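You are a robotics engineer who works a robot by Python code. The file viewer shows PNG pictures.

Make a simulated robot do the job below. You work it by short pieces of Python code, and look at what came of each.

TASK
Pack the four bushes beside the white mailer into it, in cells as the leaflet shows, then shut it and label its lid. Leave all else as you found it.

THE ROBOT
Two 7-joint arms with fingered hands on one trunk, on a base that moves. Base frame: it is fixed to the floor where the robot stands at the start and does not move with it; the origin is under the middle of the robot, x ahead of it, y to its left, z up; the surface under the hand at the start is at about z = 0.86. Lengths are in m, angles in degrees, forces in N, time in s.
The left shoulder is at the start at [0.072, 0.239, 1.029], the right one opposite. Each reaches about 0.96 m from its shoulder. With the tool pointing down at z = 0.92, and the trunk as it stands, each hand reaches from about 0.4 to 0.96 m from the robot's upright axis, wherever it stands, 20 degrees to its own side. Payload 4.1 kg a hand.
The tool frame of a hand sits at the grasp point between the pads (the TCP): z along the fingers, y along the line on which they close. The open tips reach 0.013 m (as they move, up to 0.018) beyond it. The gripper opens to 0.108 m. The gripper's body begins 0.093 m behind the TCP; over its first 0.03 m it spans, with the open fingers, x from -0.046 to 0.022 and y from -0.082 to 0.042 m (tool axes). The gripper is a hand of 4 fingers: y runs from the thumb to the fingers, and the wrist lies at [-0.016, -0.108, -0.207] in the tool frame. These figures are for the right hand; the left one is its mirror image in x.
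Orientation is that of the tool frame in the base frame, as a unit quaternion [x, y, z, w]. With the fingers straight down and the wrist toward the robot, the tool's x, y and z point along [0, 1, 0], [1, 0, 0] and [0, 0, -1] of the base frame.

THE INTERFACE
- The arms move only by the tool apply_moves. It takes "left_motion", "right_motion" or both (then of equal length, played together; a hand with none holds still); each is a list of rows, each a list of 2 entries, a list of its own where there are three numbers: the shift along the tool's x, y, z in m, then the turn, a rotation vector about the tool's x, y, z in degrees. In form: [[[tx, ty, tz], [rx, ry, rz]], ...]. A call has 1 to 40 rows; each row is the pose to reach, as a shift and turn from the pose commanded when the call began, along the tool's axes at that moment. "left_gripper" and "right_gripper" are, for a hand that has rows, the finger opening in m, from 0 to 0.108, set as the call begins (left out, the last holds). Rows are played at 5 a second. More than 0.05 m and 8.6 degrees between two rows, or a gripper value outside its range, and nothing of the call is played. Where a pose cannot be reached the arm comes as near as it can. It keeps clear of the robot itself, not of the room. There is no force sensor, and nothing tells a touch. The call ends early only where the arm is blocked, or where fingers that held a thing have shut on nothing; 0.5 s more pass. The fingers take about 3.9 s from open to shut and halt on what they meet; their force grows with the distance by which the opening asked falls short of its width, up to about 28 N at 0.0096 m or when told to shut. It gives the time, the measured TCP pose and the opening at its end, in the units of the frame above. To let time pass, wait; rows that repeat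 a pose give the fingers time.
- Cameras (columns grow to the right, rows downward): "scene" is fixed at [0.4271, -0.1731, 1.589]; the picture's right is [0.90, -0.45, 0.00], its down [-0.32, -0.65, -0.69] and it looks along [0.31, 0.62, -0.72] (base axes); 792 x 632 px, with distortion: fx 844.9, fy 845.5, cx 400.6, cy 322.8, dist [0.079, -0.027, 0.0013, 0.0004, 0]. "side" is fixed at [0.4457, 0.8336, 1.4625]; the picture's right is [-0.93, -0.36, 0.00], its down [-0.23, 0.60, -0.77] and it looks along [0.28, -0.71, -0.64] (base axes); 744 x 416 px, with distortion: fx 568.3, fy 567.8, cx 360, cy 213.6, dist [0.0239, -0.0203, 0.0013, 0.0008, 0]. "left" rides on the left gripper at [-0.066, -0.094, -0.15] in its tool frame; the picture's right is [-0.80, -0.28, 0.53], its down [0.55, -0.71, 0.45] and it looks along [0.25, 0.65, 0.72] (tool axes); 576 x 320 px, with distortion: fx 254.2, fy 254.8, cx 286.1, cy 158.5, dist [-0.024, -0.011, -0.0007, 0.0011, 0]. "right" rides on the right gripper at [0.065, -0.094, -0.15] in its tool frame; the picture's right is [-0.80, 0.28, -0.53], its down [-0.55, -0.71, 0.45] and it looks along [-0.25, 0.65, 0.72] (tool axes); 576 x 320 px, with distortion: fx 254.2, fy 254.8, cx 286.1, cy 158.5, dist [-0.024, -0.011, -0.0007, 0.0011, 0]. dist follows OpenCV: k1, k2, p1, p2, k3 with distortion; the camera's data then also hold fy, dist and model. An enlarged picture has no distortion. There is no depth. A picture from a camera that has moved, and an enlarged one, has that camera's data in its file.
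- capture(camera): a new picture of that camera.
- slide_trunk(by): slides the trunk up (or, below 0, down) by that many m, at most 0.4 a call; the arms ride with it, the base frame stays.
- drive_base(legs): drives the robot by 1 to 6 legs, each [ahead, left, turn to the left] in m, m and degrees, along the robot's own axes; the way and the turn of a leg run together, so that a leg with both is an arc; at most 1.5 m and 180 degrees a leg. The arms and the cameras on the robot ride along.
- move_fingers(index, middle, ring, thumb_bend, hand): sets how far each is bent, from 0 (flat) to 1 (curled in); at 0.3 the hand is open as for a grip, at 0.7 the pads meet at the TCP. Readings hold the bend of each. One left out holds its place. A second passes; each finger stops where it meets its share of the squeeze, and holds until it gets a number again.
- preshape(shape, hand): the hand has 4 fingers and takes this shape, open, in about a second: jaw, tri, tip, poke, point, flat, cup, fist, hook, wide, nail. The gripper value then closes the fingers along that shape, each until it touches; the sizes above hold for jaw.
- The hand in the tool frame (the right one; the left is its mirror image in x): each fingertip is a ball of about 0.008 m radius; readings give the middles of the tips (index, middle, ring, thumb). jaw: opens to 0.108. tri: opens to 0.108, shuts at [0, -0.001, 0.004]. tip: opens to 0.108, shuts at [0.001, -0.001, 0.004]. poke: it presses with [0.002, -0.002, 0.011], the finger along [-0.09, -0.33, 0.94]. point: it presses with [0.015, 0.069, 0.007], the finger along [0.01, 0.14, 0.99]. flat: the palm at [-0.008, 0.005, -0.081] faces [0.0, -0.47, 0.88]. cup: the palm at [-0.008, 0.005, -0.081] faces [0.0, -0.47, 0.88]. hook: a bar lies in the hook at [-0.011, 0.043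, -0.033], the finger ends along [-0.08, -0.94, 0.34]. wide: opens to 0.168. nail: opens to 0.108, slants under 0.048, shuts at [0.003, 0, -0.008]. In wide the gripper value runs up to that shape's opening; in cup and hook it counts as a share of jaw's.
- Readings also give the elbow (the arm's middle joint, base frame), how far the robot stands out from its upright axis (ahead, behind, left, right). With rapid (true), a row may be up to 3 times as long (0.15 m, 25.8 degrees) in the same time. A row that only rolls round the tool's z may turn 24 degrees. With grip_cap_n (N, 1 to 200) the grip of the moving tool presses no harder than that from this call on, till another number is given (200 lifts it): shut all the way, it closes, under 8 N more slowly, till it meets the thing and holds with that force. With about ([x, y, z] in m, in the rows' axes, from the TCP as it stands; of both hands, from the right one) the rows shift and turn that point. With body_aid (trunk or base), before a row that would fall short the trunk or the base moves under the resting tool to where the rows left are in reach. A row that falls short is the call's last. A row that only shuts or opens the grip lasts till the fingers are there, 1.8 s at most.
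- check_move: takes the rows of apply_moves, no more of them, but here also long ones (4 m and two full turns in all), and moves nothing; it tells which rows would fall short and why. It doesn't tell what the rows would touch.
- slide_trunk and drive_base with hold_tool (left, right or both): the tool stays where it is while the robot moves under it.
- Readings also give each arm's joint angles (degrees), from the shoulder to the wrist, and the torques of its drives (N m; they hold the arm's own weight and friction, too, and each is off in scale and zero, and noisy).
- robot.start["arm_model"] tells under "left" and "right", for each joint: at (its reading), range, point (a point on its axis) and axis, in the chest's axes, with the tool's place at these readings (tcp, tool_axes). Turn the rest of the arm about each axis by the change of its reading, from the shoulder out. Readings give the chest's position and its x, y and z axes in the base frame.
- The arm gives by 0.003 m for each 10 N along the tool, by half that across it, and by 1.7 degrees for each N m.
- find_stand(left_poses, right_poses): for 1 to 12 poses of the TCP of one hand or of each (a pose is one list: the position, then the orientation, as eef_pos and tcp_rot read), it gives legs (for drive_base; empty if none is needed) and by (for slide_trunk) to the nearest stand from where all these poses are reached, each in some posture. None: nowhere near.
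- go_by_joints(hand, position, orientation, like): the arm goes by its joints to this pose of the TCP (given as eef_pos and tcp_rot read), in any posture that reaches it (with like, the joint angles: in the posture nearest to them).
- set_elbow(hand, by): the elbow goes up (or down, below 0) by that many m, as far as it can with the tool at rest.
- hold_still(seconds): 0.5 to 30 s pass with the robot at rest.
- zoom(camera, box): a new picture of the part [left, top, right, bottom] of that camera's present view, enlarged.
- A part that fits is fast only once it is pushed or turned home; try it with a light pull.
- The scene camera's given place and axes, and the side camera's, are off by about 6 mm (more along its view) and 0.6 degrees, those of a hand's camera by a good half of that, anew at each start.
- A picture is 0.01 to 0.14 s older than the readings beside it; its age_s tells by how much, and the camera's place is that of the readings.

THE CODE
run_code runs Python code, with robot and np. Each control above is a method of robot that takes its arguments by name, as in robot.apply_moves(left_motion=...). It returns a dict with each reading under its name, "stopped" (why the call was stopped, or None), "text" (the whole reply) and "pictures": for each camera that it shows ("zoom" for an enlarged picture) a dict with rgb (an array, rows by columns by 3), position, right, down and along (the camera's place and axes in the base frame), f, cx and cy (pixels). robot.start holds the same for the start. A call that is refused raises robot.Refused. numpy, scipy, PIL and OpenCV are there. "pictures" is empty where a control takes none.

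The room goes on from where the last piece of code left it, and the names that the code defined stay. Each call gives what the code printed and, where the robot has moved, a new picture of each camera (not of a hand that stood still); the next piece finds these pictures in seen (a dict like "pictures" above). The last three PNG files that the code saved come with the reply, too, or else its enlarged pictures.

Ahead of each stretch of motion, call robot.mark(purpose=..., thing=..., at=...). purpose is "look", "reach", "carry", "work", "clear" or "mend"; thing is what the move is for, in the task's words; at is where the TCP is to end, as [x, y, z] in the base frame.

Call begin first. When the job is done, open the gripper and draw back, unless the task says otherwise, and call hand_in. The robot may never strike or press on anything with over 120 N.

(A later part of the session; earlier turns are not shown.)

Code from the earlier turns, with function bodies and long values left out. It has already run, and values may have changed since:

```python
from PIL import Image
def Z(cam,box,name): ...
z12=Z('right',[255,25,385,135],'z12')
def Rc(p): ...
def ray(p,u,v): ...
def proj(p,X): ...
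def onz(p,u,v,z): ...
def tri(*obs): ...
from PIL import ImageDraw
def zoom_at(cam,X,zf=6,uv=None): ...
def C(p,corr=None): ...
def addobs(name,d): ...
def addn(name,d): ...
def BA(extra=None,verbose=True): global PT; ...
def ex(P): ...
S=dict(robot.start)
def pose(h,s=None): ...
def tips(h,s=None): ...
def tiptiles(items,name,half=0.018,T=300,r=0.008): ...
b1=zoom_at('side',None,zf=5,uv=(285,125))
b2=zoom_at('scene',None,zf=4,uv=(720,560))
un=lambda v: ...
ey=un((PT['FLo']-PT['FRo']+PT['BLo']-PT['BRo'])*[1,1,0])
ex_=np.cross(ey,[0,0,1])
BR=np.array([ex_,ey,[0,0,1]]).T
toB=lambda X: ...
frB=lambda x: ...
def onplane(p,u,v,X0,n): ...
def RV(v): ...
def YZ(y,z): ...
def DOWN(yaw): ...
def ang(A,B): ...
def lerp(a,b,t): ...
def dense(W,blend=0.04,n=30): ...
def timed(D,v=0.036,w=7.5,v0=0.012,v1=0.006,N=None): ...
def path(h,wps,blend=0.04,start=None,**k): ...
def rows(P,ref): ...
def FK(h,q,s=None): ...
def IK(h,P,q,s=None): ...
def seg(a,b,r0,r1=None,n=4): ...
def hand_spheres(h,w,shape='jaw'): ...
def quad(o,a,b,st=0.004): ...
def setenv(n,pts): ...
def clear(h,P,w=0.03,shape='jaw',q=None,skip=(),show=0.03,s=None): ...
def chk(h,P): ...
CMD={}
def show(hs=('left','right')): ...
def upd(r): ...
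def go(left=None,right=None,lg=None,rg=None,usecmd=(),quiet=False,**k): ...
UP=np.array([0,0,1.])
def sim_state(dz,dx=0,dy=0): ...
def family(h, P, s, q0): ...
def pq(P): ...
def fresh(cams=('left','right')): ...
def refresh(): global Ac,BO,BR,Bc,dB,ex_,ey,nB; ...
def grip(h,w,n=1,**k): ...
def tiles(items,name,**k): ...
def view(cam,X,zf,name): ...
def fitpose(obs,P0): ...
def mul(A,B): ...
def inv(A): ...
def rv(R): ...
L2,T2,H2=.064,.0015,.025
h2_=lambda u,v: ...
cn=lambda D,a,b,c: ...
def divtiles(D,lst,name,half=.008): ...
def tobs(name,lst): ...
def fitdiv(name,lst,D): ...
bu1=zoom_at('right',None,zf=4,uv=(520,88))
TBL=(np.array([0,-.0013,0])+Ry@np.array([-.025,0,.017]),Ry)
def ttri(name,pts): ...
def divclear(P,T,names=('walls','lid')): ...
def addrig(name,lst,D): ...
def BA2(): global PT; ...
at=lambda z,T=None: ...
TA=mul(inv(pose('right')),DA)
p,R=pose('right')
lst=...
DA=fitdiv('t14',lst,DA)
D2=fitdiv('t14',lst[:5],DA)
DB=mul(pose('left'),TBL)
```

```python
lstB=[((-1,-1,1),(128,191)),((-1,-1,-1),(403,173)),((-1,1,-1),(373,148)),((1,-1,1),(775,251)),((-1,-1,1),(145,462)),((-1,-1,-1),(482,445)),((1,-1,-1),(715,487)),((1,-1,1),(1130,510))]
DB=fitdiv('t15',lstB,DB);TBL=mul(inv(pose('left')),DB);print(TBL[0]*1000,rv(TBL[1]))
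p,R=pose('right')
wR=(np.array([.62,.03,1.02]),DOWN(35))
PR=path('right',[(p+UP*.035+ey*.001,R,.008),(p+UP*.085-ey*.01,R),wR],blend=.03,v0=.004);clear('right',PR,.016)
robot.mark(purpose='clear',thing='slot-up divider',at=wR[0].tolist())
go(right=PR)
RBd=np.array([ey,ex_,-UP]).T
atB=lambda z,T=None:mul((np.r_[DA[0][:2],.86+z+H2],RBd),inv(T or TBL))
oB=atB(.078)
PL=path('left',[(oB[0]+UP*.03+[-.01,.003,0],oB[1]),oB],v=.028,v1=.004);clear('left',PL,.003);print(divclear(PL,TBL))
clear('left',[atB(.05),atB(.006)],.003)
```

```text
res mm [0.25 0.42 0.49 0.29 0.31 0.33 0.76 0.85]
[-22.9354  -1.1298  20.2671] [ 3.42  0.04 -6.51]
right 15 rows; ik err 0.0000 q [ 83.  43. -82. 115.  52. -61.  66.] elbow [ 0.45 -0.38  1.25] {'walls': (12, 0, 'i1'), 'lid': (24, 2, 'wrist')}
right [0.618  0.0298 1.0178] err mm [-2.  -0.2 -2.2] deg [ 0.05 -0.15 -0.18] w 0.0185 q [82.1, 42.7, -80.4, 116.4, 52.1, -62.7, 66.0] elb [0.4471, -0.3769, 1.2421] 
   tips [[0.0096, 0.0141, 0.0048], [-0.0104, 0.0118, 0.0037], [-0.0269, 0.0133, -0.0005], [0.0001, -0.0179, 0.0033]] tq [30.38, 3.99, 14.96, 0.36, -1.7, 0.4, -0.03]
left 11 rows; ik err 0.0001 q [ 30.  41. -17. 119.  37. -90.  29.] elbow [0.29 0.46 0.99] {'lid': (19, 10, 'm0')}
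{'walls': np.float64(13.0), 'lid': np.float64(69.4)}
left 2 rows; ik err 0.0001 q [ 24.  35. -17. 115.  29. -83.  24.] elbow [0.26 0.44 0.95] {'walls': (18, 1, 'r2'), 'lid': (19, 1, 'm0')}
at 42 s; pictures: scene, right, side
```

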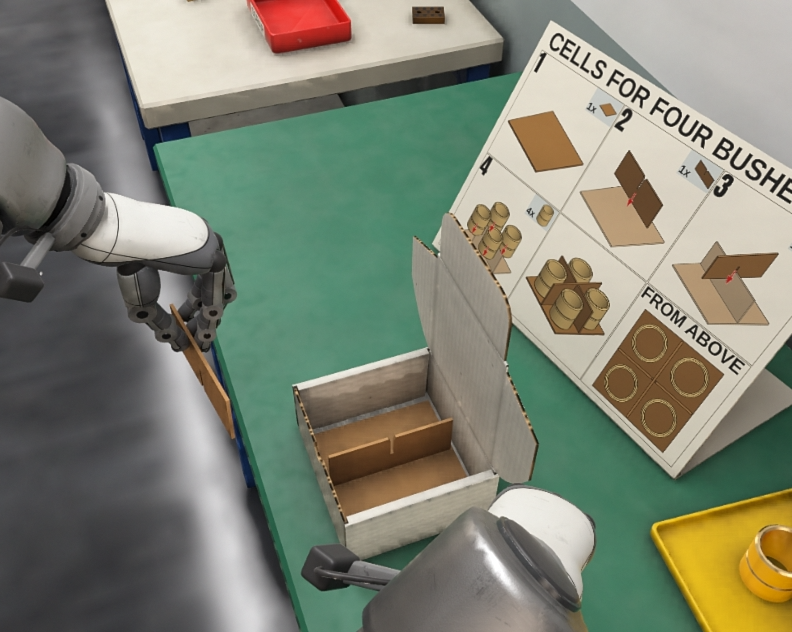

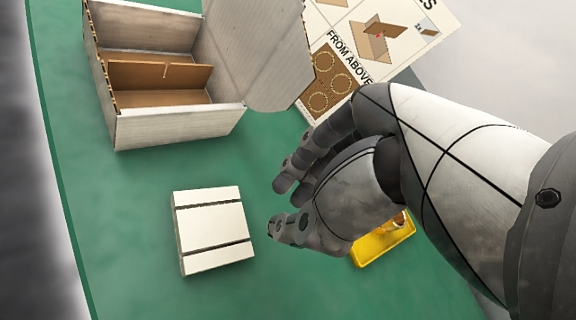

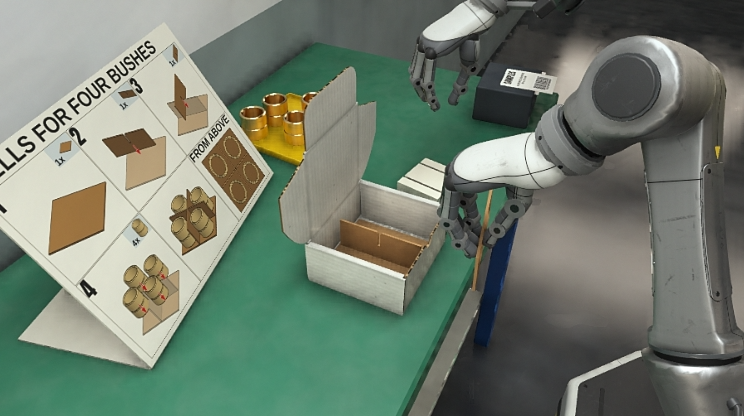

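```python
oB=atB(.065)
PL=path('left',[(oB[0]+UP*.045+[-.008,.003,0],oB[1]),oB],v=.025,v0=.008,v1=.004);print(divclear(PL,TBL))
robot.mark(purpose='carry',thing='slot-down divider',at=atB(.0064)[0].tolist())
go(left=PL)
DB=mul(pose('left'),TBL)
divtiles(DB,[('left',(-1,-1,1)),('left',(-1,-1,-1)),('left',(1,-1,1)),('side',(1,-1,-1)),('scene',(-1,-1,1)),('scene',(-1,-1,-1)),('scene',(1,-1,1)),('side',(1,-1,1)),('right',(-1,-1,1)),('right',(-1,-1,-1)),('right',(1,-1,1))],'t16')
divtiles(DA,[(c,(a,1,1)) for c in('left','scene','right','side') for a in(-1,1)],'t17')
```

```text
{'walls': np.float64(10.9), 'lid': np.float64(69.4)}
left [0.6438 0.2774 0.9692] err mm [-1.3 -0.7 -1.2] deg [0.04 0.   0.15] w 0.0 q [29.0, 42.4, -19.7, 119.5, 35.9, -86.7, 31.5] elb [0.2758, 0.4721, 0.9953] 
   tips [[-0.0088, 0.0055, 0.0053], [0.0096, 0.0049, 0.0033], [0.028, 0.0019, -0.0002], [-0.0011, -0.0091, 0.0023]] tq [19.24, 8.4, 7.58, 4.7, -1.11, 0.93, 0.05]
at 45 s; pictures: scene, left, side, t16.png, t17.png
```

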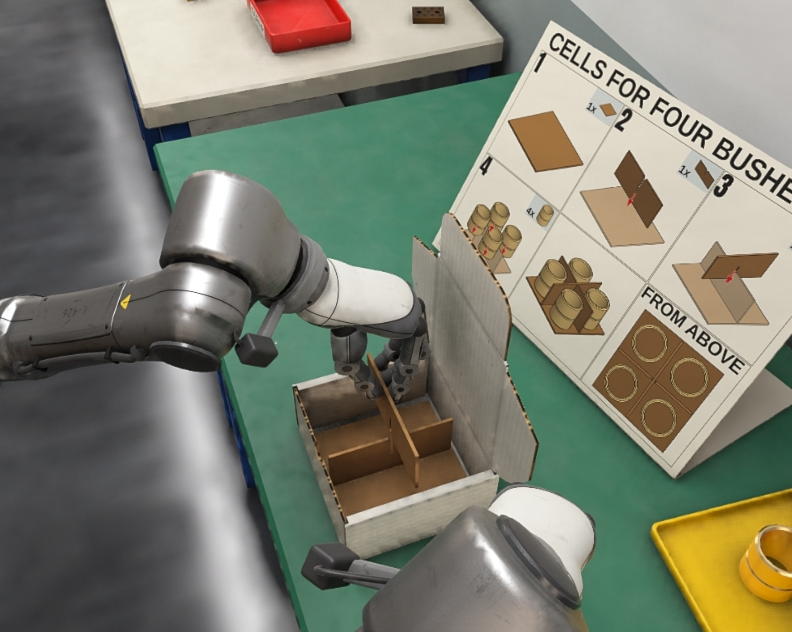

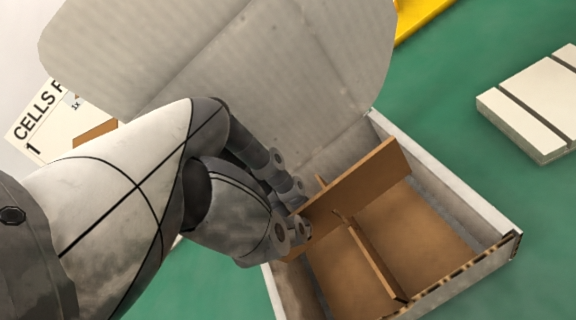

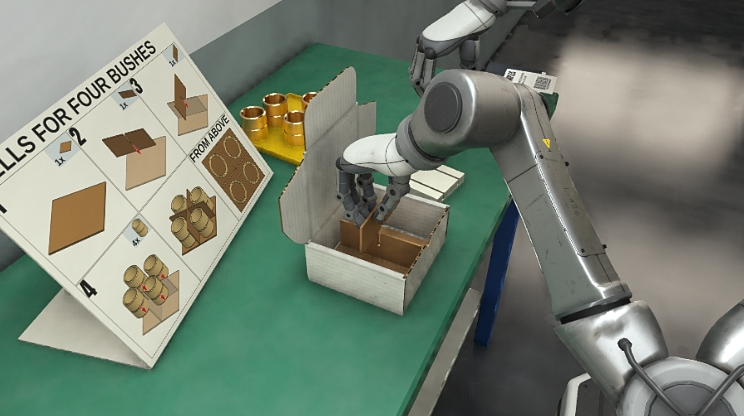

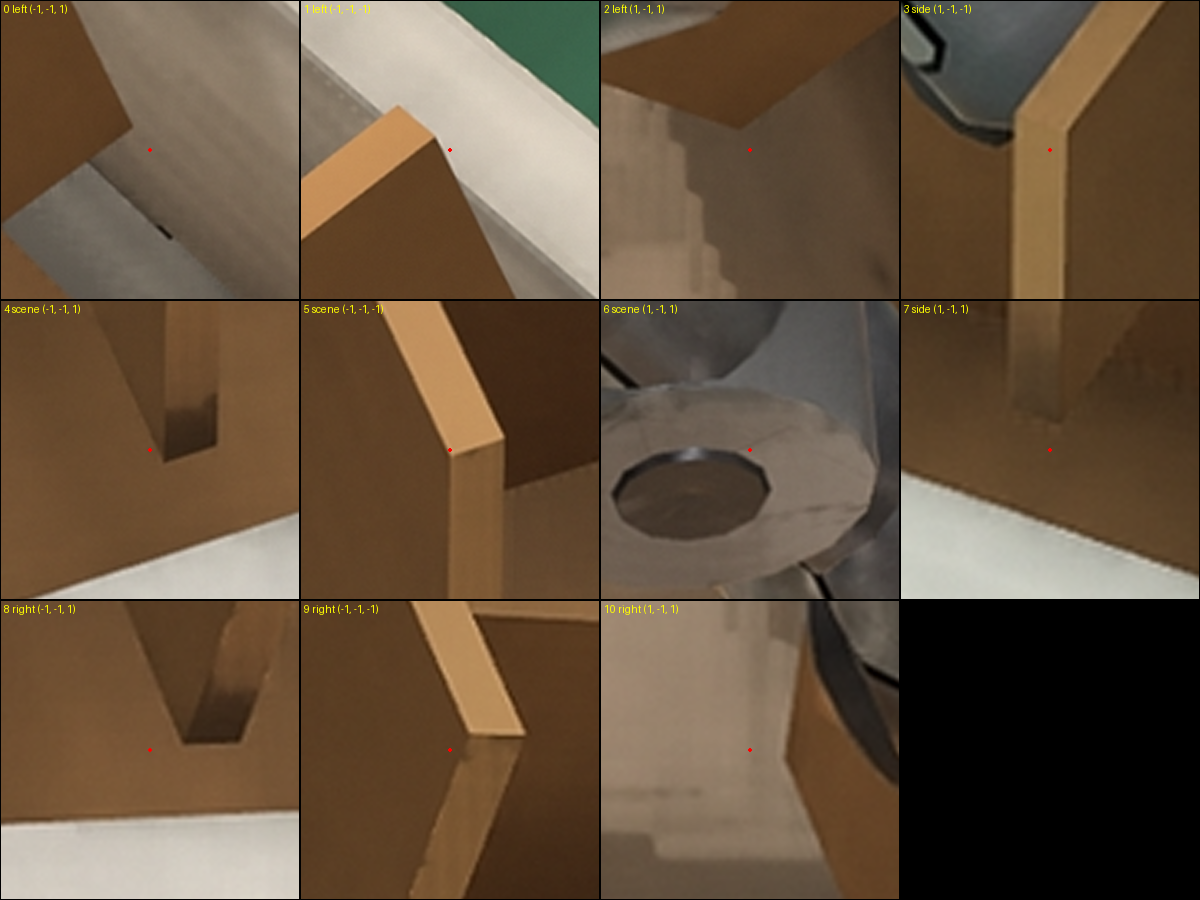

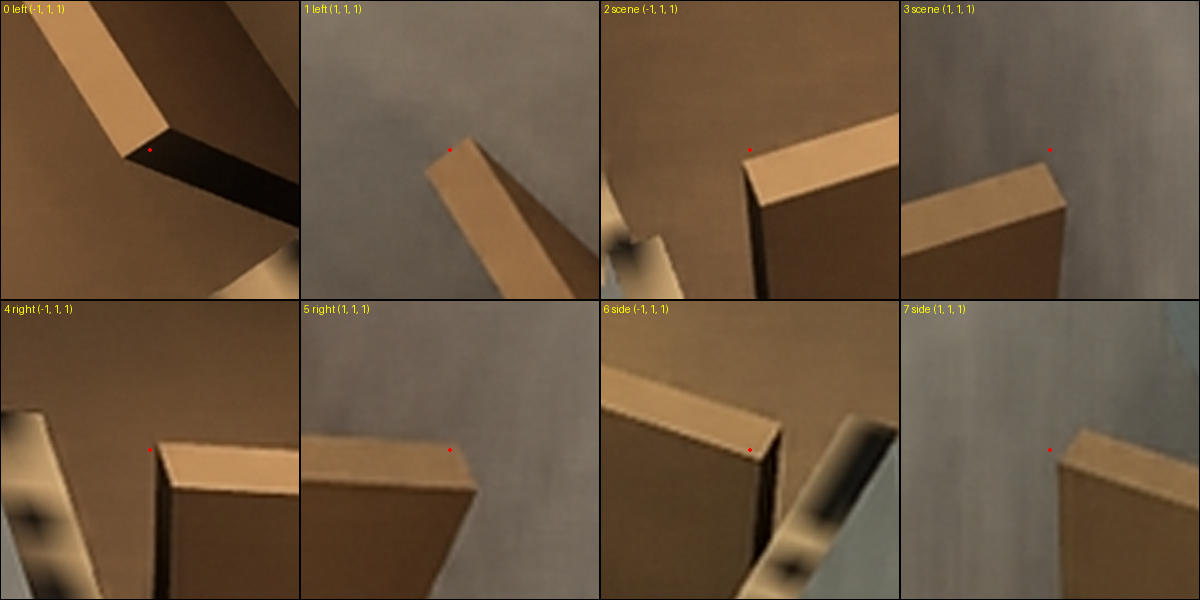

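```python
lstB=[((-1,-1,1),(132,127)),((-1,-1,-1),(435,137)),((1,-1,1),(739,129)),((1,-1,-1),(1066,130)),((-1,-1,1),(164,462)),((-1,-1,-1),(452,456)),((1,-1,1),(1061,423)),((-1,-1,1),(184,743)),((-1,-1,-1),(471,734)),((1,-1,1),(786,759))]
DB=fitdiv('t16',lstB,DB);print('B',toB(DB[0])*1000,rv(BR.T@DB[1]@RBd.T@BR))
af,e1=ttri('t17',[(124,157),(742,161),(158,443),(759,461)]);ab,e2=ttri('t17',[(425,171),(1045,161),(457,442),(1059,463)])
print(toB(af)*1000,toB(ab)*1000,e1*1000,e2*1000)
DA=((af+ab)/2-ey*T2-UP*H2,BR);print('A',toB(DA[0])*1000)
print('cmd-meas',(CMD['left'][0]-pose('left')[0])*1000)
```

```text
res mm [0.65 0.9  0.4  0.37 1.09 0.61 0.81 0.37 0.69 0.93]
B [ 0.4275 -1.198  89.897 ] [-0.07 -0.94  0.33]
[-62.7991   2.3638  56.2178] [65.1431  2.3836 56.0263] [0.9506 0.8667 0.6008 0.6522] [1.142  0.8828 0.7918 0.6664]
A [ 1.172   0.8737 31.122 ]
cmd-meas [1.2872 0.6839 1.161 ]
at 45 s; pictures: none, as the robot has not moved
```

```python
TBc=mul(inv(CMD['left']),DB)
PL=[atB(z,TBc) for z in(.063,.060,.057,.054,.050,.046,.042,.038,.036)]
go(left=PL,usecmd=['left'])
X=DA[0]+UP*.015
tiles([(c,'x',X) for c in('left','scene','right','side')],'t18',half=.025,T=500,cols=2)
```

```text
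left [0.6454 0.2806 0.9418] err mm [-1.1  0.6  0.4] deg [ 0.21 -0.23  0.08] w 0.0 q [27.2, 41.8, -20.8, 117.3, 34.6, -83.8, 30.0] elb [0.265, 0.4671, 0.9881] 
   tips [[-0.0088, 0.0055, 0.0053], [0.0096, 0.0049, 0.0033], [0.028, 0.0019, -0.0002], [-0.0011, -0.0091, 0.0023]] tq [19.34, 8.76, 7.53, 5.18, -1.06, 0.8, 0.04]
at 47 s; pictures: scene, left, side, t18.png
```

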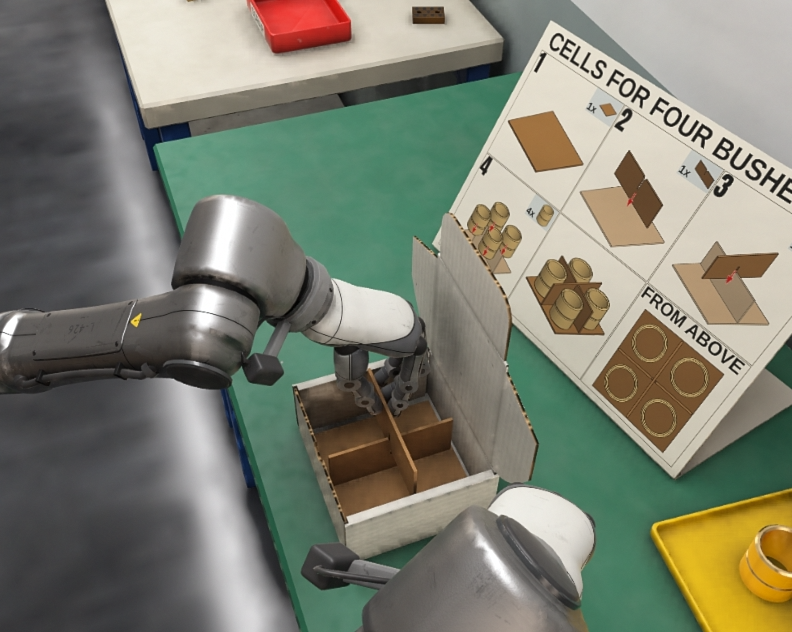

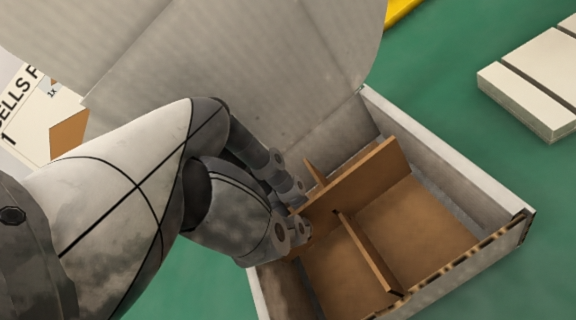

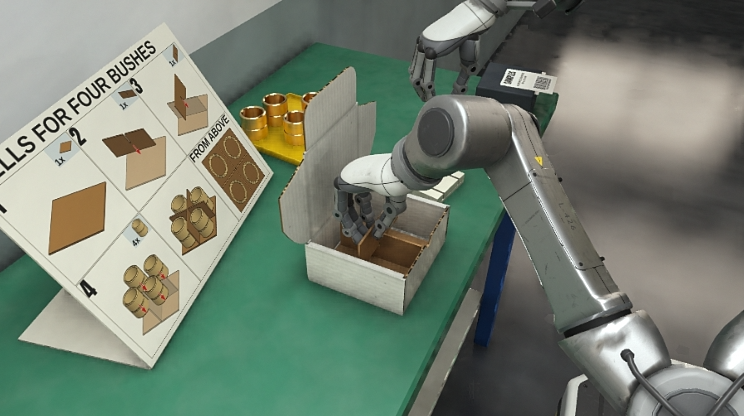

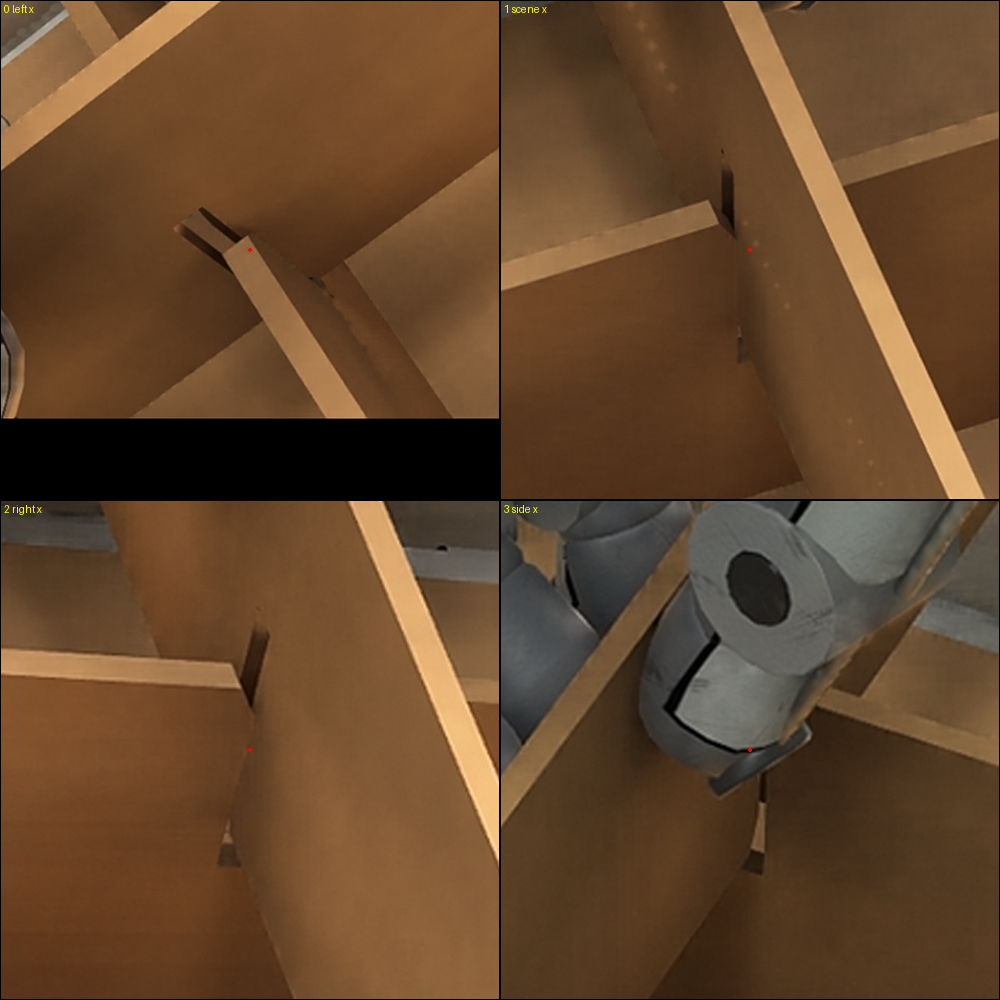

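```python
robot.mark(purpose='work',thing='slot-down divider, pushed home',at=atB(.0054,TBc)[0].tolist())
go(left=[atB(z,TBc) for z in(.033,.030,.027,.023,.019,.015,.011,.008,.0062,.0052)],usecmd=['left'])
X=DA[0]+UP*.025
DB=(DA[0],RBd)
tiles([(c,'x',X) for c in('left','scene','right')]+[('scene','Bend',cn(DB,-1,-1,-1)),('right','Bend',cn(DB,-1,-1,-1)),('scene','Bend2',cn(DB,1,-1,-1)),('side','Bend2',cn(DB,1,-1,-1)),('left','Bbot',cn(DB,-1,-1,1))],'t18',half=.012)
```

```text
left [0.6435 0.2804 0.911 ] err mm [-3.   0.4  0.4] deg [ 0.21 -0.23  0.08] w 0.0 q [24.7, 40.7, -22.2, 115.7, 32.0, -80.3, 29.3] elb [0.2561, 0.4675, 0.9754] 
   tips [[-0.0088, 0.0055, 0.0053], [0.0096, 0.0049, 0.0033], [0.028, 0.0019, -0.0002], [-0.0011, -0.0091, 0.0023]] tq [18.8, 8.32, 7.3, 5.06, -1.02, 0.89, 0.02]
at 50 s; pictures: scene, left, side, t18.png
```

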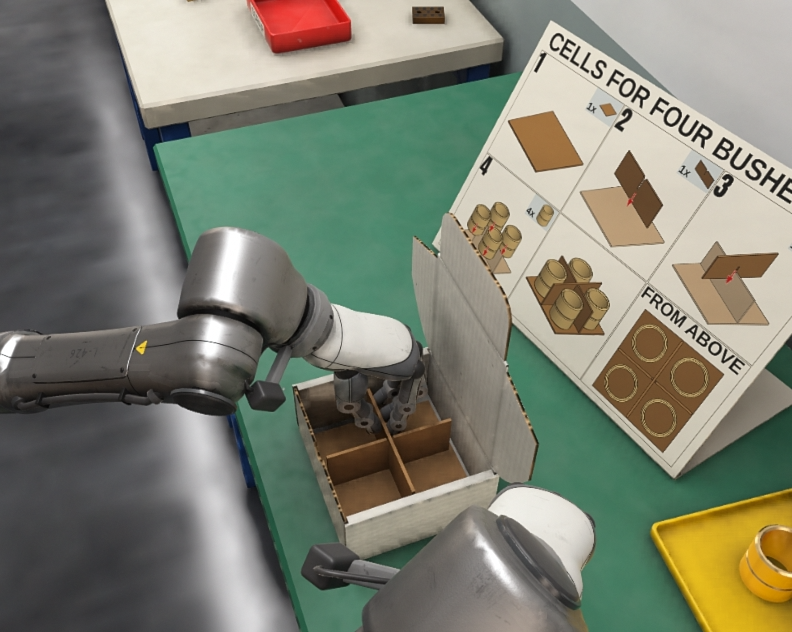

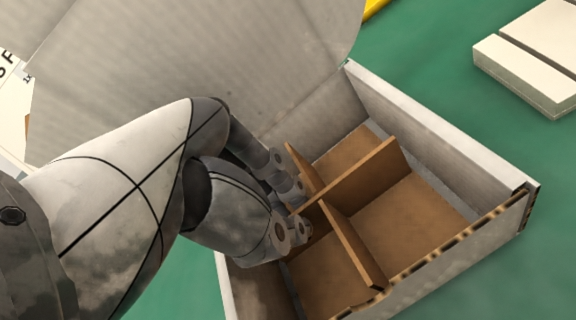

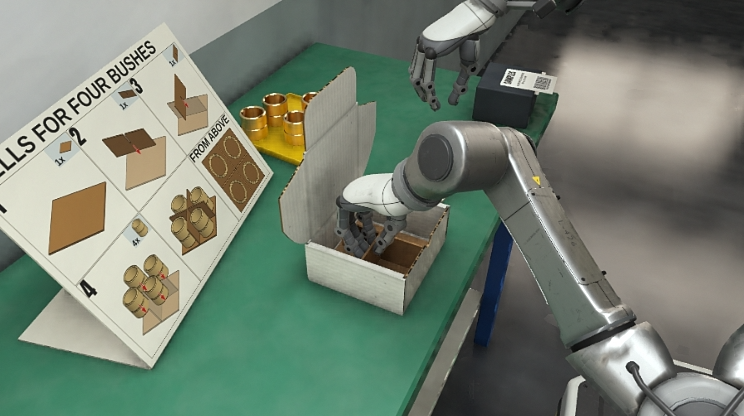

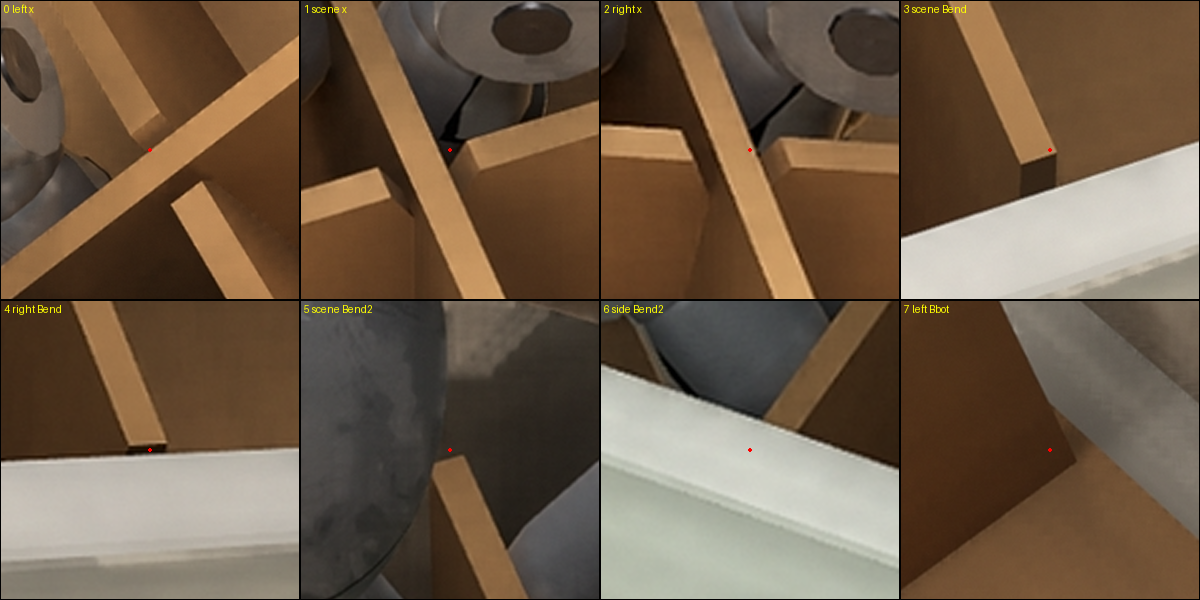

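```python
park=(np.array([.47,.46,1.03]),DOWN(-15))
robot.mark(purpose='clear',thing='slot-down divider',at=park[0].tolist())
p,R=pose('left')
PL=path('left',[(p+UP*.03,R,.008),(p+UP*.09+[-.01,0,0],R),park],blend=.035,v0=.005);clear('left',PL,.016);chk('left',PL)
grip('left',.016)
go(left=PL)
print('base corners',[onz(C(robot.start['pictures']['side']),640,352,z) for z in(.2,.3,.4)])
print('leg',[onz(C(robot.start['pictures']['side']),487,343,z) for z in(0,)])
bs=zoom_at('side',None,zf=2,uv=(560,310));Image.fromarray(bs['rgb']).save('a.png')
```

```text
left 14 rows; ik err 0.0000 q [ -1.  60.  22. 134.  68. -89.  15.] elbow [0.09 0.57 1.04] {'walls': (16, 1, 'r2'), 'lid': (17, 0, 'm0')}
every row is in reach
left fingertips at the last pose, as now bent (base frame): [[0.475, 0.449, 1.026], [0.479, 0.468, 1.028], [0.481, 0.486, 1.031], [0.462, 0.461, 1.028]]
left [0.6435 0.2804 0.911 ] err mm [-3.   0.4  0.4] deg [ 0.21 -0.23  0.08] w 0.0163 q [24.7, 40.7, -22.1, 115.7, 32.0, -80.3, 29.3] elb [0.2561, 0.4675, 0.9754] 
   tips [[-0.008, 0.0161, 0.0058], [0.0103, 0.0155, 0.0042], [0.028, 0.0156, 0.0004], [0.0005, -0.0174, 0.0035]] tq [19.04, 8.04, 7.47, 5.28, -1.02, 0.9, -0.01]
left [0.4719 0.4598 1.0323] err mm [ 1.9 -0.2  2.3] deg [-0.16  0.02  0.05] w 0.0158 q [-0.3, 58.6, 22.0, 134.5, 67.6, -90.6, 15.7] elb [0.0996, 0.5732, 1.0399] 
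   tips [[-0.0086, 0.015, 0.0043], [0.0103, 0.0155, 0.0042], [0.028, 0.0156, 0.0004], [0.0005, -0.0174, 0.0035]] tq [10.44, 14.7, 7.48, 2.08, -0.69, 0.85, 0.06]
base corners [array([ 0.0889, -0.3018,  0.2   ]), array([ 0.1172, -0.2121,  0.3   ]), array([ 0.1454, -0.1224,  0.4   ])]
leg [array([ 0.4765, -0.342 ,  0.    ])]
at 55 s; pictures: scene, left, side, a.png
```

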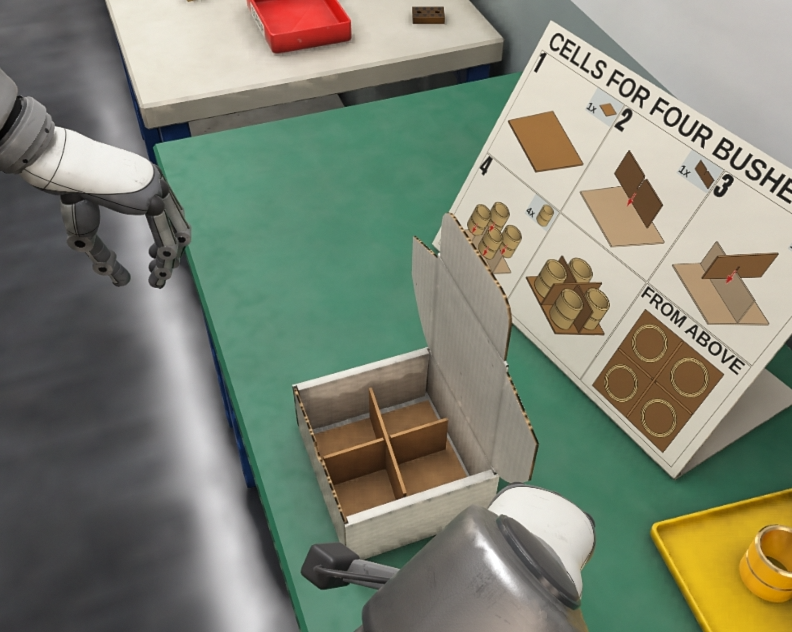

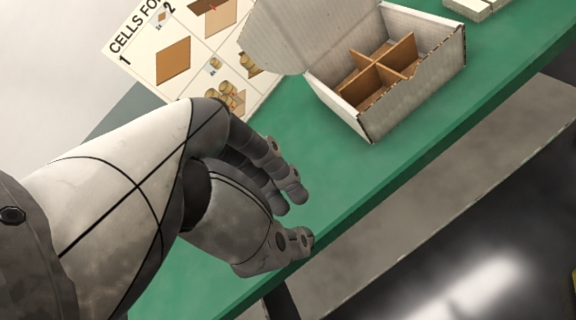

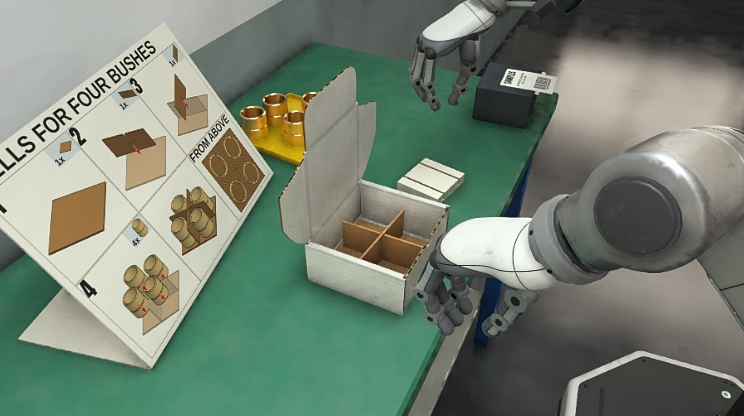

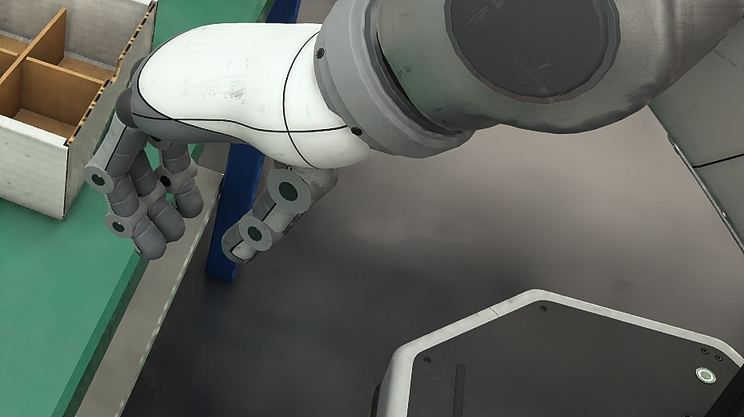

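```python
BU={}
for n,o in dict(b1=[(b1,210,146),(z12,307,75),(bu1,793-576,143)],b2=[(b1,320,80),(z12,368,139),(bu1,943-576,72)],b3=[(b1,426,169),(z12,301,146),(bu1,867-576,204)]).items():
    X,e=tri(*[(C(p),u,v) for p,u,v in o]);BU[n]=X;print(n,X,e*1000)
BU['b4']=onz(C(b1),512,73,BU['b3'][2]);print(BU['b4'])
def circ(c,r,n=60):
    a=np.linspace(0,2*np.pi,n);return np.array(c)+r*np.c_[np.cos(a),np.sin(a),0*a]
def overlay(p,polys,sc=1,col=(0,0,255)):
    im=Image.fromarray(p['rgb']);im=im.resize((int(im.width*sc),int(im.height*sc)),Image.BICUBIC);d=ImageDraw.Draw(im)
    for X in polys:d.line([tuple(q) for q in (proj(C(p),X)+.5)*sc-.5],fill=col,width=1)
    return im
def stack(ims,name,cols=1):
    w=max(i.width for i in ims);h=max(i.height for i in ims);im=Image.new('RGB',(w*cols,h*((len(ims)+cols-1)//cols)))
    for k,i in enumerate(ims):im.paste(i,((k%cols)*w,(k//cols)*h))
    im.save(name+'.png')
pol=[circ(X-UP*dz,r) for X in BU.values() for dz,r in((.001,.025),(.049,.025))]
stack([overlay(b1,pol),overlay(z12,pol,1.29),overlay(bu1,pol,1.29),overlay(b2,pol).crop((48,150,792,567))],'a',2)
def sim_base(x,y,hd,dz=0):
    s=dict(S);x0,y0,h0=S['robot x, y, heading'];Rz=RV([0,0,hd-h0])
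    s['chest position']=Rz@(np.array(S['chest position'])-[x0,y0,0])+[x,y,dz];s['chest axes']=(Rz@np.array(S['chest axes']).T).T;return s
s=sim_base(.094,.042,20)
def Rt(yaw,tilt):return DOWN(yaw)@RV([0,tilt,0])
print('hand leans to',-Rt(-53.5,7)[:,2])
for n,P in dict(b1=(BU['b1'],Rt(42.5,0)),b2=(BU['b2'],Rt(42.5,0)),b3=(BU['b3'],Rt(-53.5,7)),b4=(BU['b4'],Rt(-53.5,7)),FL=(frB([-.035,.038,.052]),Rt(42.5,0)),FR=(frB([-.035,-.038,.052]),Rt(42.5,0)),BL=(frB([.035,.038,.052]),Rt(-53.5,7)),BRt=(frB([.035,-.038,.052]),Rt(-53.5,7))).items():
    print(n,end=' ');q=S['right_joint angles']
    for Pp in path('right',[P]):q,e=IK('right',Pp,q,s)
    clear('right',[P],.054,'tip',q=q,s=s)
```

```text
b1 [0.9829 0.018  0.911 ] [0.3398 0.8932 0.6001]
b2 [ 0.9677 -0.0432  0.9111] [0.3637 0.649  0.3546]
b3 [0.898  0.0034 0.9113] [0.1389 0.6552 0.5761]
[ 0.8991 -0.0764  0.9113]
hand leans to [-0.098  -0.0725  0.9925]
b1 right 1 rows; ik err 0.0000 q [ 74.  53. -86.  68.  89. -34.  10.] elbow [ 0.63 -0.24  1.22] {}
b2 right 1 rows; ik err 0.0000 q [ 73.  61. -88.  75.  91. -31.   8.] elbow [ 0.62 -0.29  1.23] {}
b3 right 1 rows; ik err 0.0000 q [ 67.  48. -77.  89.  48. -95. 133.] elbow [ 0.63 -0.23  1.17] {}
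b4 right 1 rows; ik err 0.0000 q [ 64.  58. -78.  95.  47. -90. 131.] elbow [ 0.61 -0.29  1.18] {}
FL right 1 rows; ik err 0.0000 q [ 73.  32. -88. 116.  33. -73.  88.] elbow [ 0.64 -0.11  1.16] {'walls': (2, 0, 'i1')}
FR right 1 rows; ik err 0.0000 q [ 69.  43. -89. 127.  29. -74.  89.] elbow [ 0.63 -0.19  1.16] {'walls': (-3, 0, 't1')}
BL right 1 rows; ik err 0.0000 q [  85.   15.  -90.   88.   69. -107.  167.] elbow [0.61 0.02 1.2 ] {'walls': (2, 0, 'i2'), 'lid': (3, 0, 'i0')}
BRt right 1 rows; ik err 0.0058 q [  83.   26.  -92.  105.   69. -107.  172.] elbow [ 0.63 -0.05  1.21] {'walls': (2, 0, 'i2'), 'lid': (3, 0, 'i0')}
at 55 s; pictures: a.png
```

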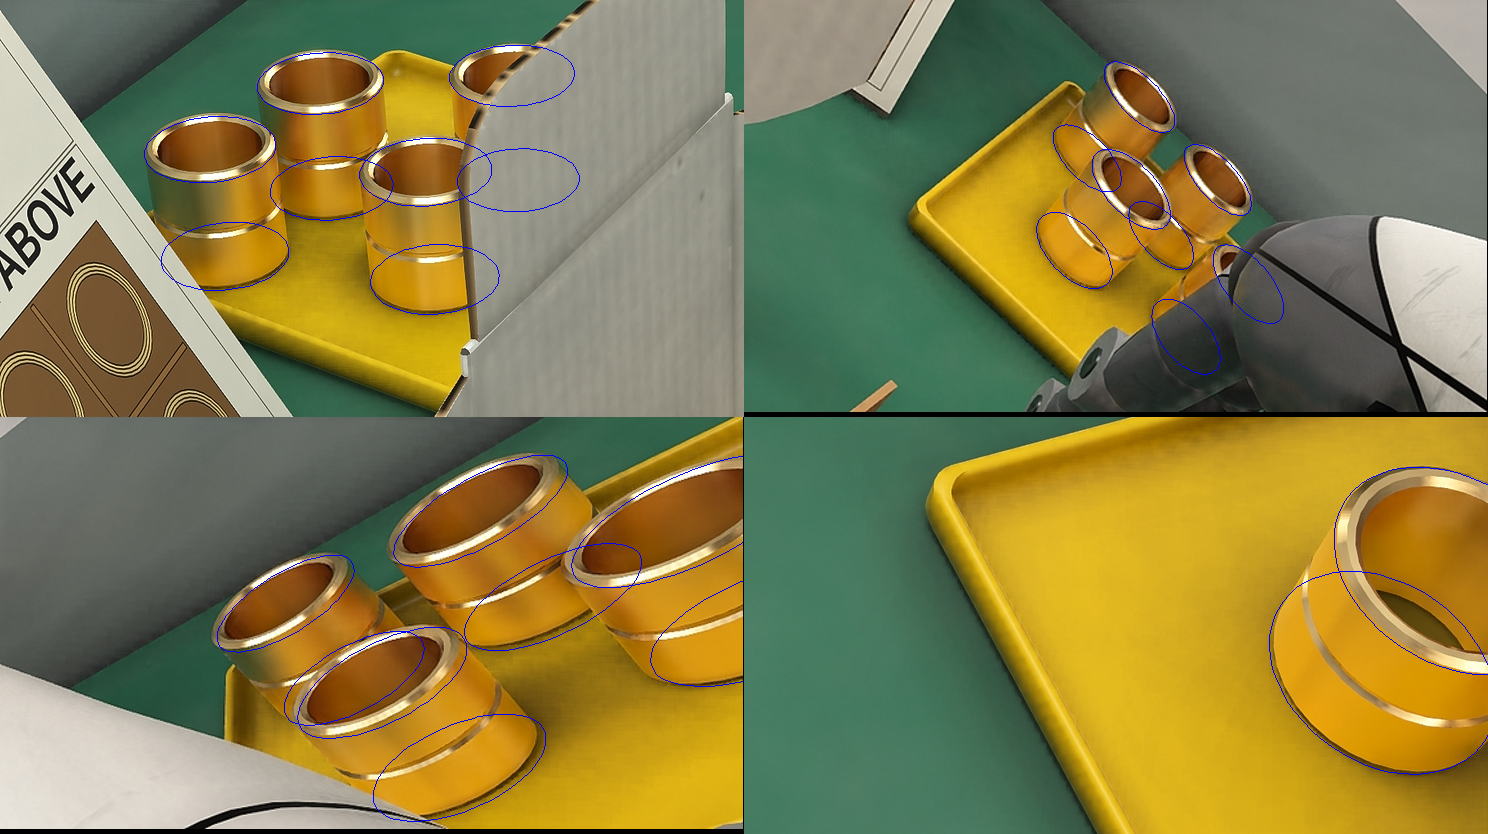

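```python
for n in BU: BU[n]=BU[n]+[-.0007,.0007,0];BU[n][2]=.912
PS=dict(b1=(BU['b1'],Rt(42.5,0)),b2=(BU['b2'],Rt(42.5,0)),b3=(BU['b3'],Rt(-53.5,7)),b4=(BU['b4'],Rt(-53.5,7)),FL=(frB([-.035,.038,.052]),Rt(42.5,0)),FR=(frB([-.035,-.038,.052]),Rt(42.5,0)),BL=(frB([.035,.038,.052]),Rt(-53.5,7)),BRt=(frB([.035,-.038,.052]),Rt(-53.5,7)),via=(np.array([.63,.10,1.0]),Rt(0,7)),via2=(np.array([.63,.10,1.0]),Rt(42,0)))
for st in[(.10,.20,10,0),(.10,.20,10,.06)]:
    s=sim_base(*st);print(st)
    for n,P in PS.items():
        print(n,end=' ');q=S['right_joint angles']
        for Pp in path('right',[P]):q,e=IK('right',Pp,q,s)
        clear('right',[P],.054,'tip',q=q,s=s)
s=sim_base(.10,.20,10,0);family('right',PS['BRt'],s,[70,40,-80,120,40,-100,140])
```

```text
(0.1, 0.2, 10, 0)
b1 right 1 rows; ik err 0.0000 q [ 73.  49. -79.  56. 104. -41. -18.] elbow [ 0.59 -0.15  1.21] {}
b2 right 1 rows; ik err 0.0000 q [ 71.  55. -79.  59. 108. -41. -23.] elbow [ 0.57 -0.19  1.21] {}
b3 right 1 rows; ik err 0.0000 q [ 67.  53. -79.  90.  46. -86. 124.] elbow [ 0.57 -0.18  1.18] {}
b4 right 1 rows; ik err 0.0000 q [ 64.  61. -80.  91.  46. -80. 121.] elbow [ 0.55 -0.23  1.19] {}
FL right 1 rows; ik err 0.0000 q [ 74.  44. -95. 129.  28. -65.  86.] elbow [ 0.6  -0.12  1.19] {'walls': (2, 0, 'i1')}
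FR right 1 rows; ik err 0.0000 q [ 71.  55. -98. 136.  23. -61.  85.] elbow [ 0.57 -0.19  1.2 ] {'walls': (-3, 0, 't1')}
BL right 1 rows; ik err 0.0000 q [  82.   25.  -91.  109.   63. -108.  168.] elbow [0.61 0.02 1.2 ] {'walls': (2, 0, 'i2'), 'lid': (3, 0, 'i0')}
BRt right 1 rows; ik err 0.0000 q [  78.   35.  -92.  120.   59. -109.  168.] elbow [ 0.61 -0.05  1.2 ] {'walls': (2, 0, 'i2'), 'lid': (3, 0, 'i0')}
via right 1 rows; ik err 0.0459 q [ 78.  74. -95. 144.  34. -77. 116.] elbow [ 0.51 -0.27  1.28] {'lid': (29, 0, 'i2')}
via2 right 1 rows; ik err 0.0000 q [ 77.  81. -94. 144.  40. -48.  68.] elbow [ 0.48 -0.3   1.3 ] {}
(0.1, 0.2, 10, 0.06)
b1 right 1 rows; ik err 0.0000 q [ 70.  44. -82.  48. 110. -37. -25.] elbow [ 0.59 -0.12  1.23] {}
b2 right 1 rows; ik err 0.0000 q [ 68.  50. -81.  52. 113. -37. -30.] elbow [ 0.58 -0.17  1.24] {}
b3 right 1 rows; ik err 0.0000 q [ 60.  48. -76.  85.  39. -84. 124.] elbow [ 0.56 -0.17  1.19] {}
b4 right 1 rows; ik err 0.0000 q [ 57.  56. -77.  86.  40. -77. 120.] elbow [ 0.54 -0.22  1.2 ] {}
FL right 1 rows; ik err 0.0000 q [ 62.  40. -92. 123.  21. -66.  80.] elbow [ 0.58 -0.12  1.17] {'walls': (2, 0, 'i1')}
FR right 1 rows; ik err 0.0000 q [ 58.  52. -93. 131.  17. -62.  79.] elbow [ 0.55 -0.2   1.19] {'walls': (-3, 0, 't1')}
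BL right 1 rows; ik err 0.0000 q [  72.   22.  -90.  104.   53. -109.  164.] elbow [0.6  0.02 1.19] {'walls': (2, 0, 'i2'), 'lid': (3, 0, 'i0')}
BRt right 1 rows; ik err 0.0000 q [  68.   32.  -91.  115.   49. -110.  165.] elbow [ 0.6  -0.06  1.19] {'walls': (2, 0, 'i2'), 'lid': (3, 0, 'i0')}
via right 1 rows; ik err 0.0002 q [  79.   70. -109.  144.   21.  -72.  124.] elbow [ 0.53 -0.26  1.33] {'lid': (29, 0, 'i2')}
via2 right 1 rows; ik err 0.0000 q [ 63.  77. -89. 140.  30. -49.  69.] elbow [ 0.48 -0.3   1.3 ] {}
    (array([  72.,   34.,  -85.,  120.,   55., -115.,  165.]), array([ 0.6 , -0.06,  1.16]), np.float64(0.0))
    (array([  72.,   34.,  -85.,  120.,   55., -115.,  165.]), array([ 0.6 , -0.06,  1.16]), np.float64(0.0))
    (array([  72.,   34.,  -85.,  120.,   55., -115.,  165.]), array([ 0.6 , -0.06,  1.16]), np.float64(0.0))
    (array([  72.,   34.,  -85.,  120.,   55., -115.,  165.]), array([ 0.6 , -0.06,  1.16]), np.float64(0.0))
    (array([  72.,   34.,  -85.,  120.,   55., -115.,  165.]), array([ 0.6 , -0.06,  1.16]), np.float64(0.0))
    (array([  72.,   34.,  -85.,  120.,   55., -115.,  165.]), array([ 0.6 , -0.06,  1.16]), np.float64(0.0))
    (array([  72.,   35.,  -86.,  120.,   55., -115.,  165.]), array([ 0.61, -0.06,  1.16]), np.float64(0.0))
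    (array([  85.,   35.,  -99.,  121.,   63., -102.,  172.]), array([ 0.62, -0.04,  1.24]), np.float64(0.0))
    (array([  85.,   35.,  -99.,  121.,   63., -102.,  172.]), array([ 0.62, -0.04,  1.24]), np.float64(0.0))
    (array([  85.,   35.,  -99.,  121.,   63., -102.,  172.]), array([ 0.62, -0.04,  1.24]), np.float64(0.0))
    (array([  85.,   35.,  -99.,  121.,   63., -102.,  172.]), array([ 0.62, -0.04,  1.24]), np.float64(0.0))
    (array([  85.,   35.,  -99.,  121.,   63., -102.,  172.]), array([ 0.62, -0.04,  1.24]), np.float64(0.0))
    (array([  85.,   35.,  -99.,  121.,   63., -102.,  172.]), array([ 0.62, -0.04,  1.24]), np.float64(0.0))
at 55 s; pictures: none, as the robot has not moved
```

```python
from scipy.optimize import differential_evolution
CX=np.array([-.0008,.0005])
def sdbox(P,lo,hi):
    c=(np.array(lo)+hi)/2;q=np.abs(P-c)-(np.array(hi)-c);return np.linalg.norm(np.maximum(q,0),axis=1)+np.minimum(q.max(1),0)
def boxes():
    return dict(A=([CX[0]-L2,CX[1]-T2,0],[CX[0]+L2,CX[1]+T2,.0562]),B=([CX[0]-T2,CX[1]-L2,0],[CX[0]+T2,CX[1]+L2,.0562]),back=([.070,-.13,0],[.1,.13,.28]),front=([-.1,-.08,0],[-.070,.08,.07]),left=([-.08,.0753,0],[.08,.1,.071]),right=([-.08,-.1,0],[.08,-.0753,.071]))
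SPH=hand_spheres('right',.053,'tip')
def cellclear(x,detail=False):
    yaw,ty,tx,X,Y,dep=x;sp,lab=SPH;R=DOWN(yaw)@RV([0,ty,0])@RV([tx,0,0])
    c=np.array([X,Y,.0562+.0015-dep]);P=c+(sp[:,:3]-[-.001,0,.0035])@R.T
    d={n:sdbox(P,*b)-sp[:,3] for n,b in boxes().items()}
    m=np.array([l[0] in 'mrp' for l in lab]);q=np.c_[np.hypot(P[:,0]-X,P[:,1]-Y)-.025,P[:,2]-.0577]
    d['bush']=np.where(m,np.linalg.norm(np.maximum(q,0),axis=1)+np.minimum(q.max(1),0)-sp[:,3],1)
    o={n:v.min() for n,v in d.items()};o['depth']=dep-.033*abs(R[2,1])-.006+.003
    o['fit']=min(abs(X-CX[0])-.0265,abs(Y-CX[1])-.0265,.045-abs(X),.05-abs(Y))
    if detail:return {n:(round(float(v)*1000,1),lab[d[n].argmin()] if n in d else '') for n,v in o.items() if v<.008}
    return -min(o.values())
def opt(sx,sy,yr,tx=(-.01,.01)):
    r=differential_evolution(cellclear,[yr,(-35,20),tx,sorted([sx*.027,sx*.045]),sorted([sy*.027,sy*.05]),(.006,.02)],seed=1,maxiter=60,popsize=12,tol=1e-3,polish=False)
    print((sx,sy),np.round(r.x*[1,1,1,1000,1000,1000],1),round(-r.fun*1000,1),cellclear(r.x,True));return r.x
for c in[(1,1),(1,-1),(-1,1),(-1,-1)]:
    opt(*c,(10,80));opt(*c,(10,80),(-12,12))
for c in[(1,1),(1,-1)]:opt(*c,(-60,-20));opt(*c,(-38,-20))
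```

```text
(1, 1) [ 40.6 -21.1  -0.   36.5  34.8   6. ] 0.4 {'A': (0.4, 't2'), 'B': (0.4, 't2'), 'back': (0.4, 'i2'), 'left': (0.4, 'i1'), 'depth': (3.0, ''), 'fit': (7.8, '')}
(1, 1) [ 43.7 -13.7  -8.2  38.   38.2   9.1] 1.4 {'A': (1.4, 't2'), 'B': (1.4, 't2'), 'back': (1.4, 'i2'), 'left': (1.4, 'i1'), 'depth': (1.5, ''), 'fit': (7.0, '')}
(1, -1) [ 45.  -21.5   0.   36.7 -39.    6. ] 2.1 {'A': (2.1, 'i2'), 'B': (2.1, 't2'), 'back': (2.1, 'i2'), 'right': (2.1, 't2'), 'depth': (3.0, '')}
(1, -1) [ 44.8 -18.4  -3.3  37.  -38.4   7. ] 2.2 {'A': (2.2, 'i2'), 'B': (2.2, 't2'), 'back': (2.2, 'palm'), 'right': (2.2, 't2'), 'depth': (2.2, ''), 'fit': (8.0, '')}
(-1, 1) [ 44.6   4.7   0.  -35.6  39.4   6. ] 2.2 {'A': (2.2, 't2'), 'B': (2.2, 'i2'), 'front': (2.2, 't1'), 'left': (2.2, 'i2'), 'depth': (3.0, '')}
(-1, 1) [ 44.6   5.2   2.2 -35.7  39.2   6.6] 2.3 {'A': (2.3, 't2'), 'B': (2.3, 'i2'), 'front': (2.3, 't2'), 'left': (2.3, 'i1'), 'depth': (2.4, '')}
(-1, -1) [ 44.    3.1   0.  -35.3 -36.   10.8] 1.6 {'A': (1.6, 'i2'), 'B': (1.6, 'i2'), 'front': (1.6, 't1'), 'right': (1.6, 't1'), 'depth': (7.8, '')}
(-1, -1) [ 44.8  -2.1   7.3 -35.7 -38.7   9.7] 2.4 {'A': (2.5, 'i1'), 'B': (2.4, 'i2'), 'front': (2.4, 't2'), 'right': (2.4, 't2'), 'depth': (2.5, '')}
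(1, 1) [-51.3   7.8   0.   36.3  38.2   6. ] 2.5 {'A': (2.5, 'i2'), 'B': (2.5, 't2'), 'back': (2.5, 'i2'), 'left': (2.5, 't2'), 'depth': (3.0, '')}
(1, 1) [-38.    7.5   0.   35.7  48.9   6. ] -2.1 {'B': (-2.1, 't2'), 'back': (-2.1, 'i2'), 'left': (-2.1, 't2'), 'depth': (3.0, ''), 'fit': (1.1, '')}
(1, -1) [-51.9   7.8  -0.   36.4 -38.6   6. ] 2.8 {'A': (2.8, 't2'), 'B': (2.8, 't2'), 'back': (2.8, 'i2'), 'right': (2.8, 'i2'), 'depth': (3.0, '')}
(1, -1) [-38.    7.4   0.   36.1 -34.4   6. ] -2.5 {'A': (4.8, 't2'), 'B': (-2.5, 't2'), 'back': (-2.5, 'i2'), 'depth': (3.0, '')}
at 55 s; pictures: none, as the robot has not moved
```

```python
YB=np.degrees(np.arctan2(ex_[1],ex_[0]))
R3=Rt(42+YB,-21)
mid=(np.array([.86,.0,.975]),R3)
PR=path('right',[mid],v=.03);clear('right',PR,.108,'tip');chk('right',PR)
robot.mark(purpose='reach',thing='first bush',at=(BU['b3']-UP*.005).tolist())
upd(robot.preshape(shape='tip',hand='right'))
go(right=PR,rg=.068)
r=upd(robot.drive_base(legs=[[.117,.107,15]],hold_tool='right'));print(S['robot x, y, heading'],S['chest position']);show()
view('right',BU['b3'],2,'a');view('scene',pose('right')[0],2.5,'b');
```

```text
right 11 rows; ik err 0.0000 q [ 86.  21. -90.  59.  59. -47.  30.] elbow [ 0.48 -0.23  1.22] {}
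every row is in reach
right fingertips at the last pose, as now bent (base frame): [[0.868, 0.013, 0.968], [0.877, -0.002, 0.976], [0.887, -0.012, 0.985], [0.848, -0.013, 0.973]]
right [ 0.8618 -0.0001  0.9763] err mm [ 1.8 -0.1  1.3] deg [ 0.27  0.21 -0.16] w 0.0693 q [86.3, 21.6, -89.4, 59.9, 58.9, -47.6, 30.0] elb [0.475, -0.2387, 1.2248] 
   tips [[0.0, 0.0425, 0.004], [-0.0097, -0.0037, -0.0508], [-0.0269, -0.0073, -0.0596], [-0.0044, -0.0417, 0.0029]] tq [37.06, 5.31, 11.48, -0.41, -1.64, 0.67, 0.09]
[0.0991, 0.121, 14.6] [0.105, 0.1242, 1.2305]
left [0.4424 0.6849 1.0318] err mm [-27.6 224.9   1.8] deg [-0.14  0.18 14.68] w 0.0158 q [-0.1, 58.4, 21.9, 134.3, 67.5, -90.8, 15.5] elb [0.0532, 0.6987, 1.0348] 
   tips [[-0.0086, 0.015, 0.0043], [0.0103, 0.0155, 0.0042], [0.028, 0.0156, 0.0004], [0.0005, -0.0174, 0.0035]] tq [10.2, 14.73, 7.72, 1.96, -0.74, 0.9, 0.01]
right [ 0.8618 -0.0033  0.975 ] err mm [ 1.8 -3.3  0. ] deg [ 0.13  0.13 -0.32] w 0.0693 q [73.1, 70.0, -88.2, 111.6, 39.8, -54.7, 51.7] elb [0.5623, -0.3054, 1.2589] 
   tips [[0.0, 0.0425, 0.004], [-0.0097, -0.0037, -0.0508], [-0.0269, -0.0073, -0.0596], [-0.0044, -0.0417, 0.0029]] tq [27.43, 5.47, 14.76, 0.59, -1.57, 0.07, 0.09]
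at 63 s; pictures: scene, right, left, side, a.png, b.png
```

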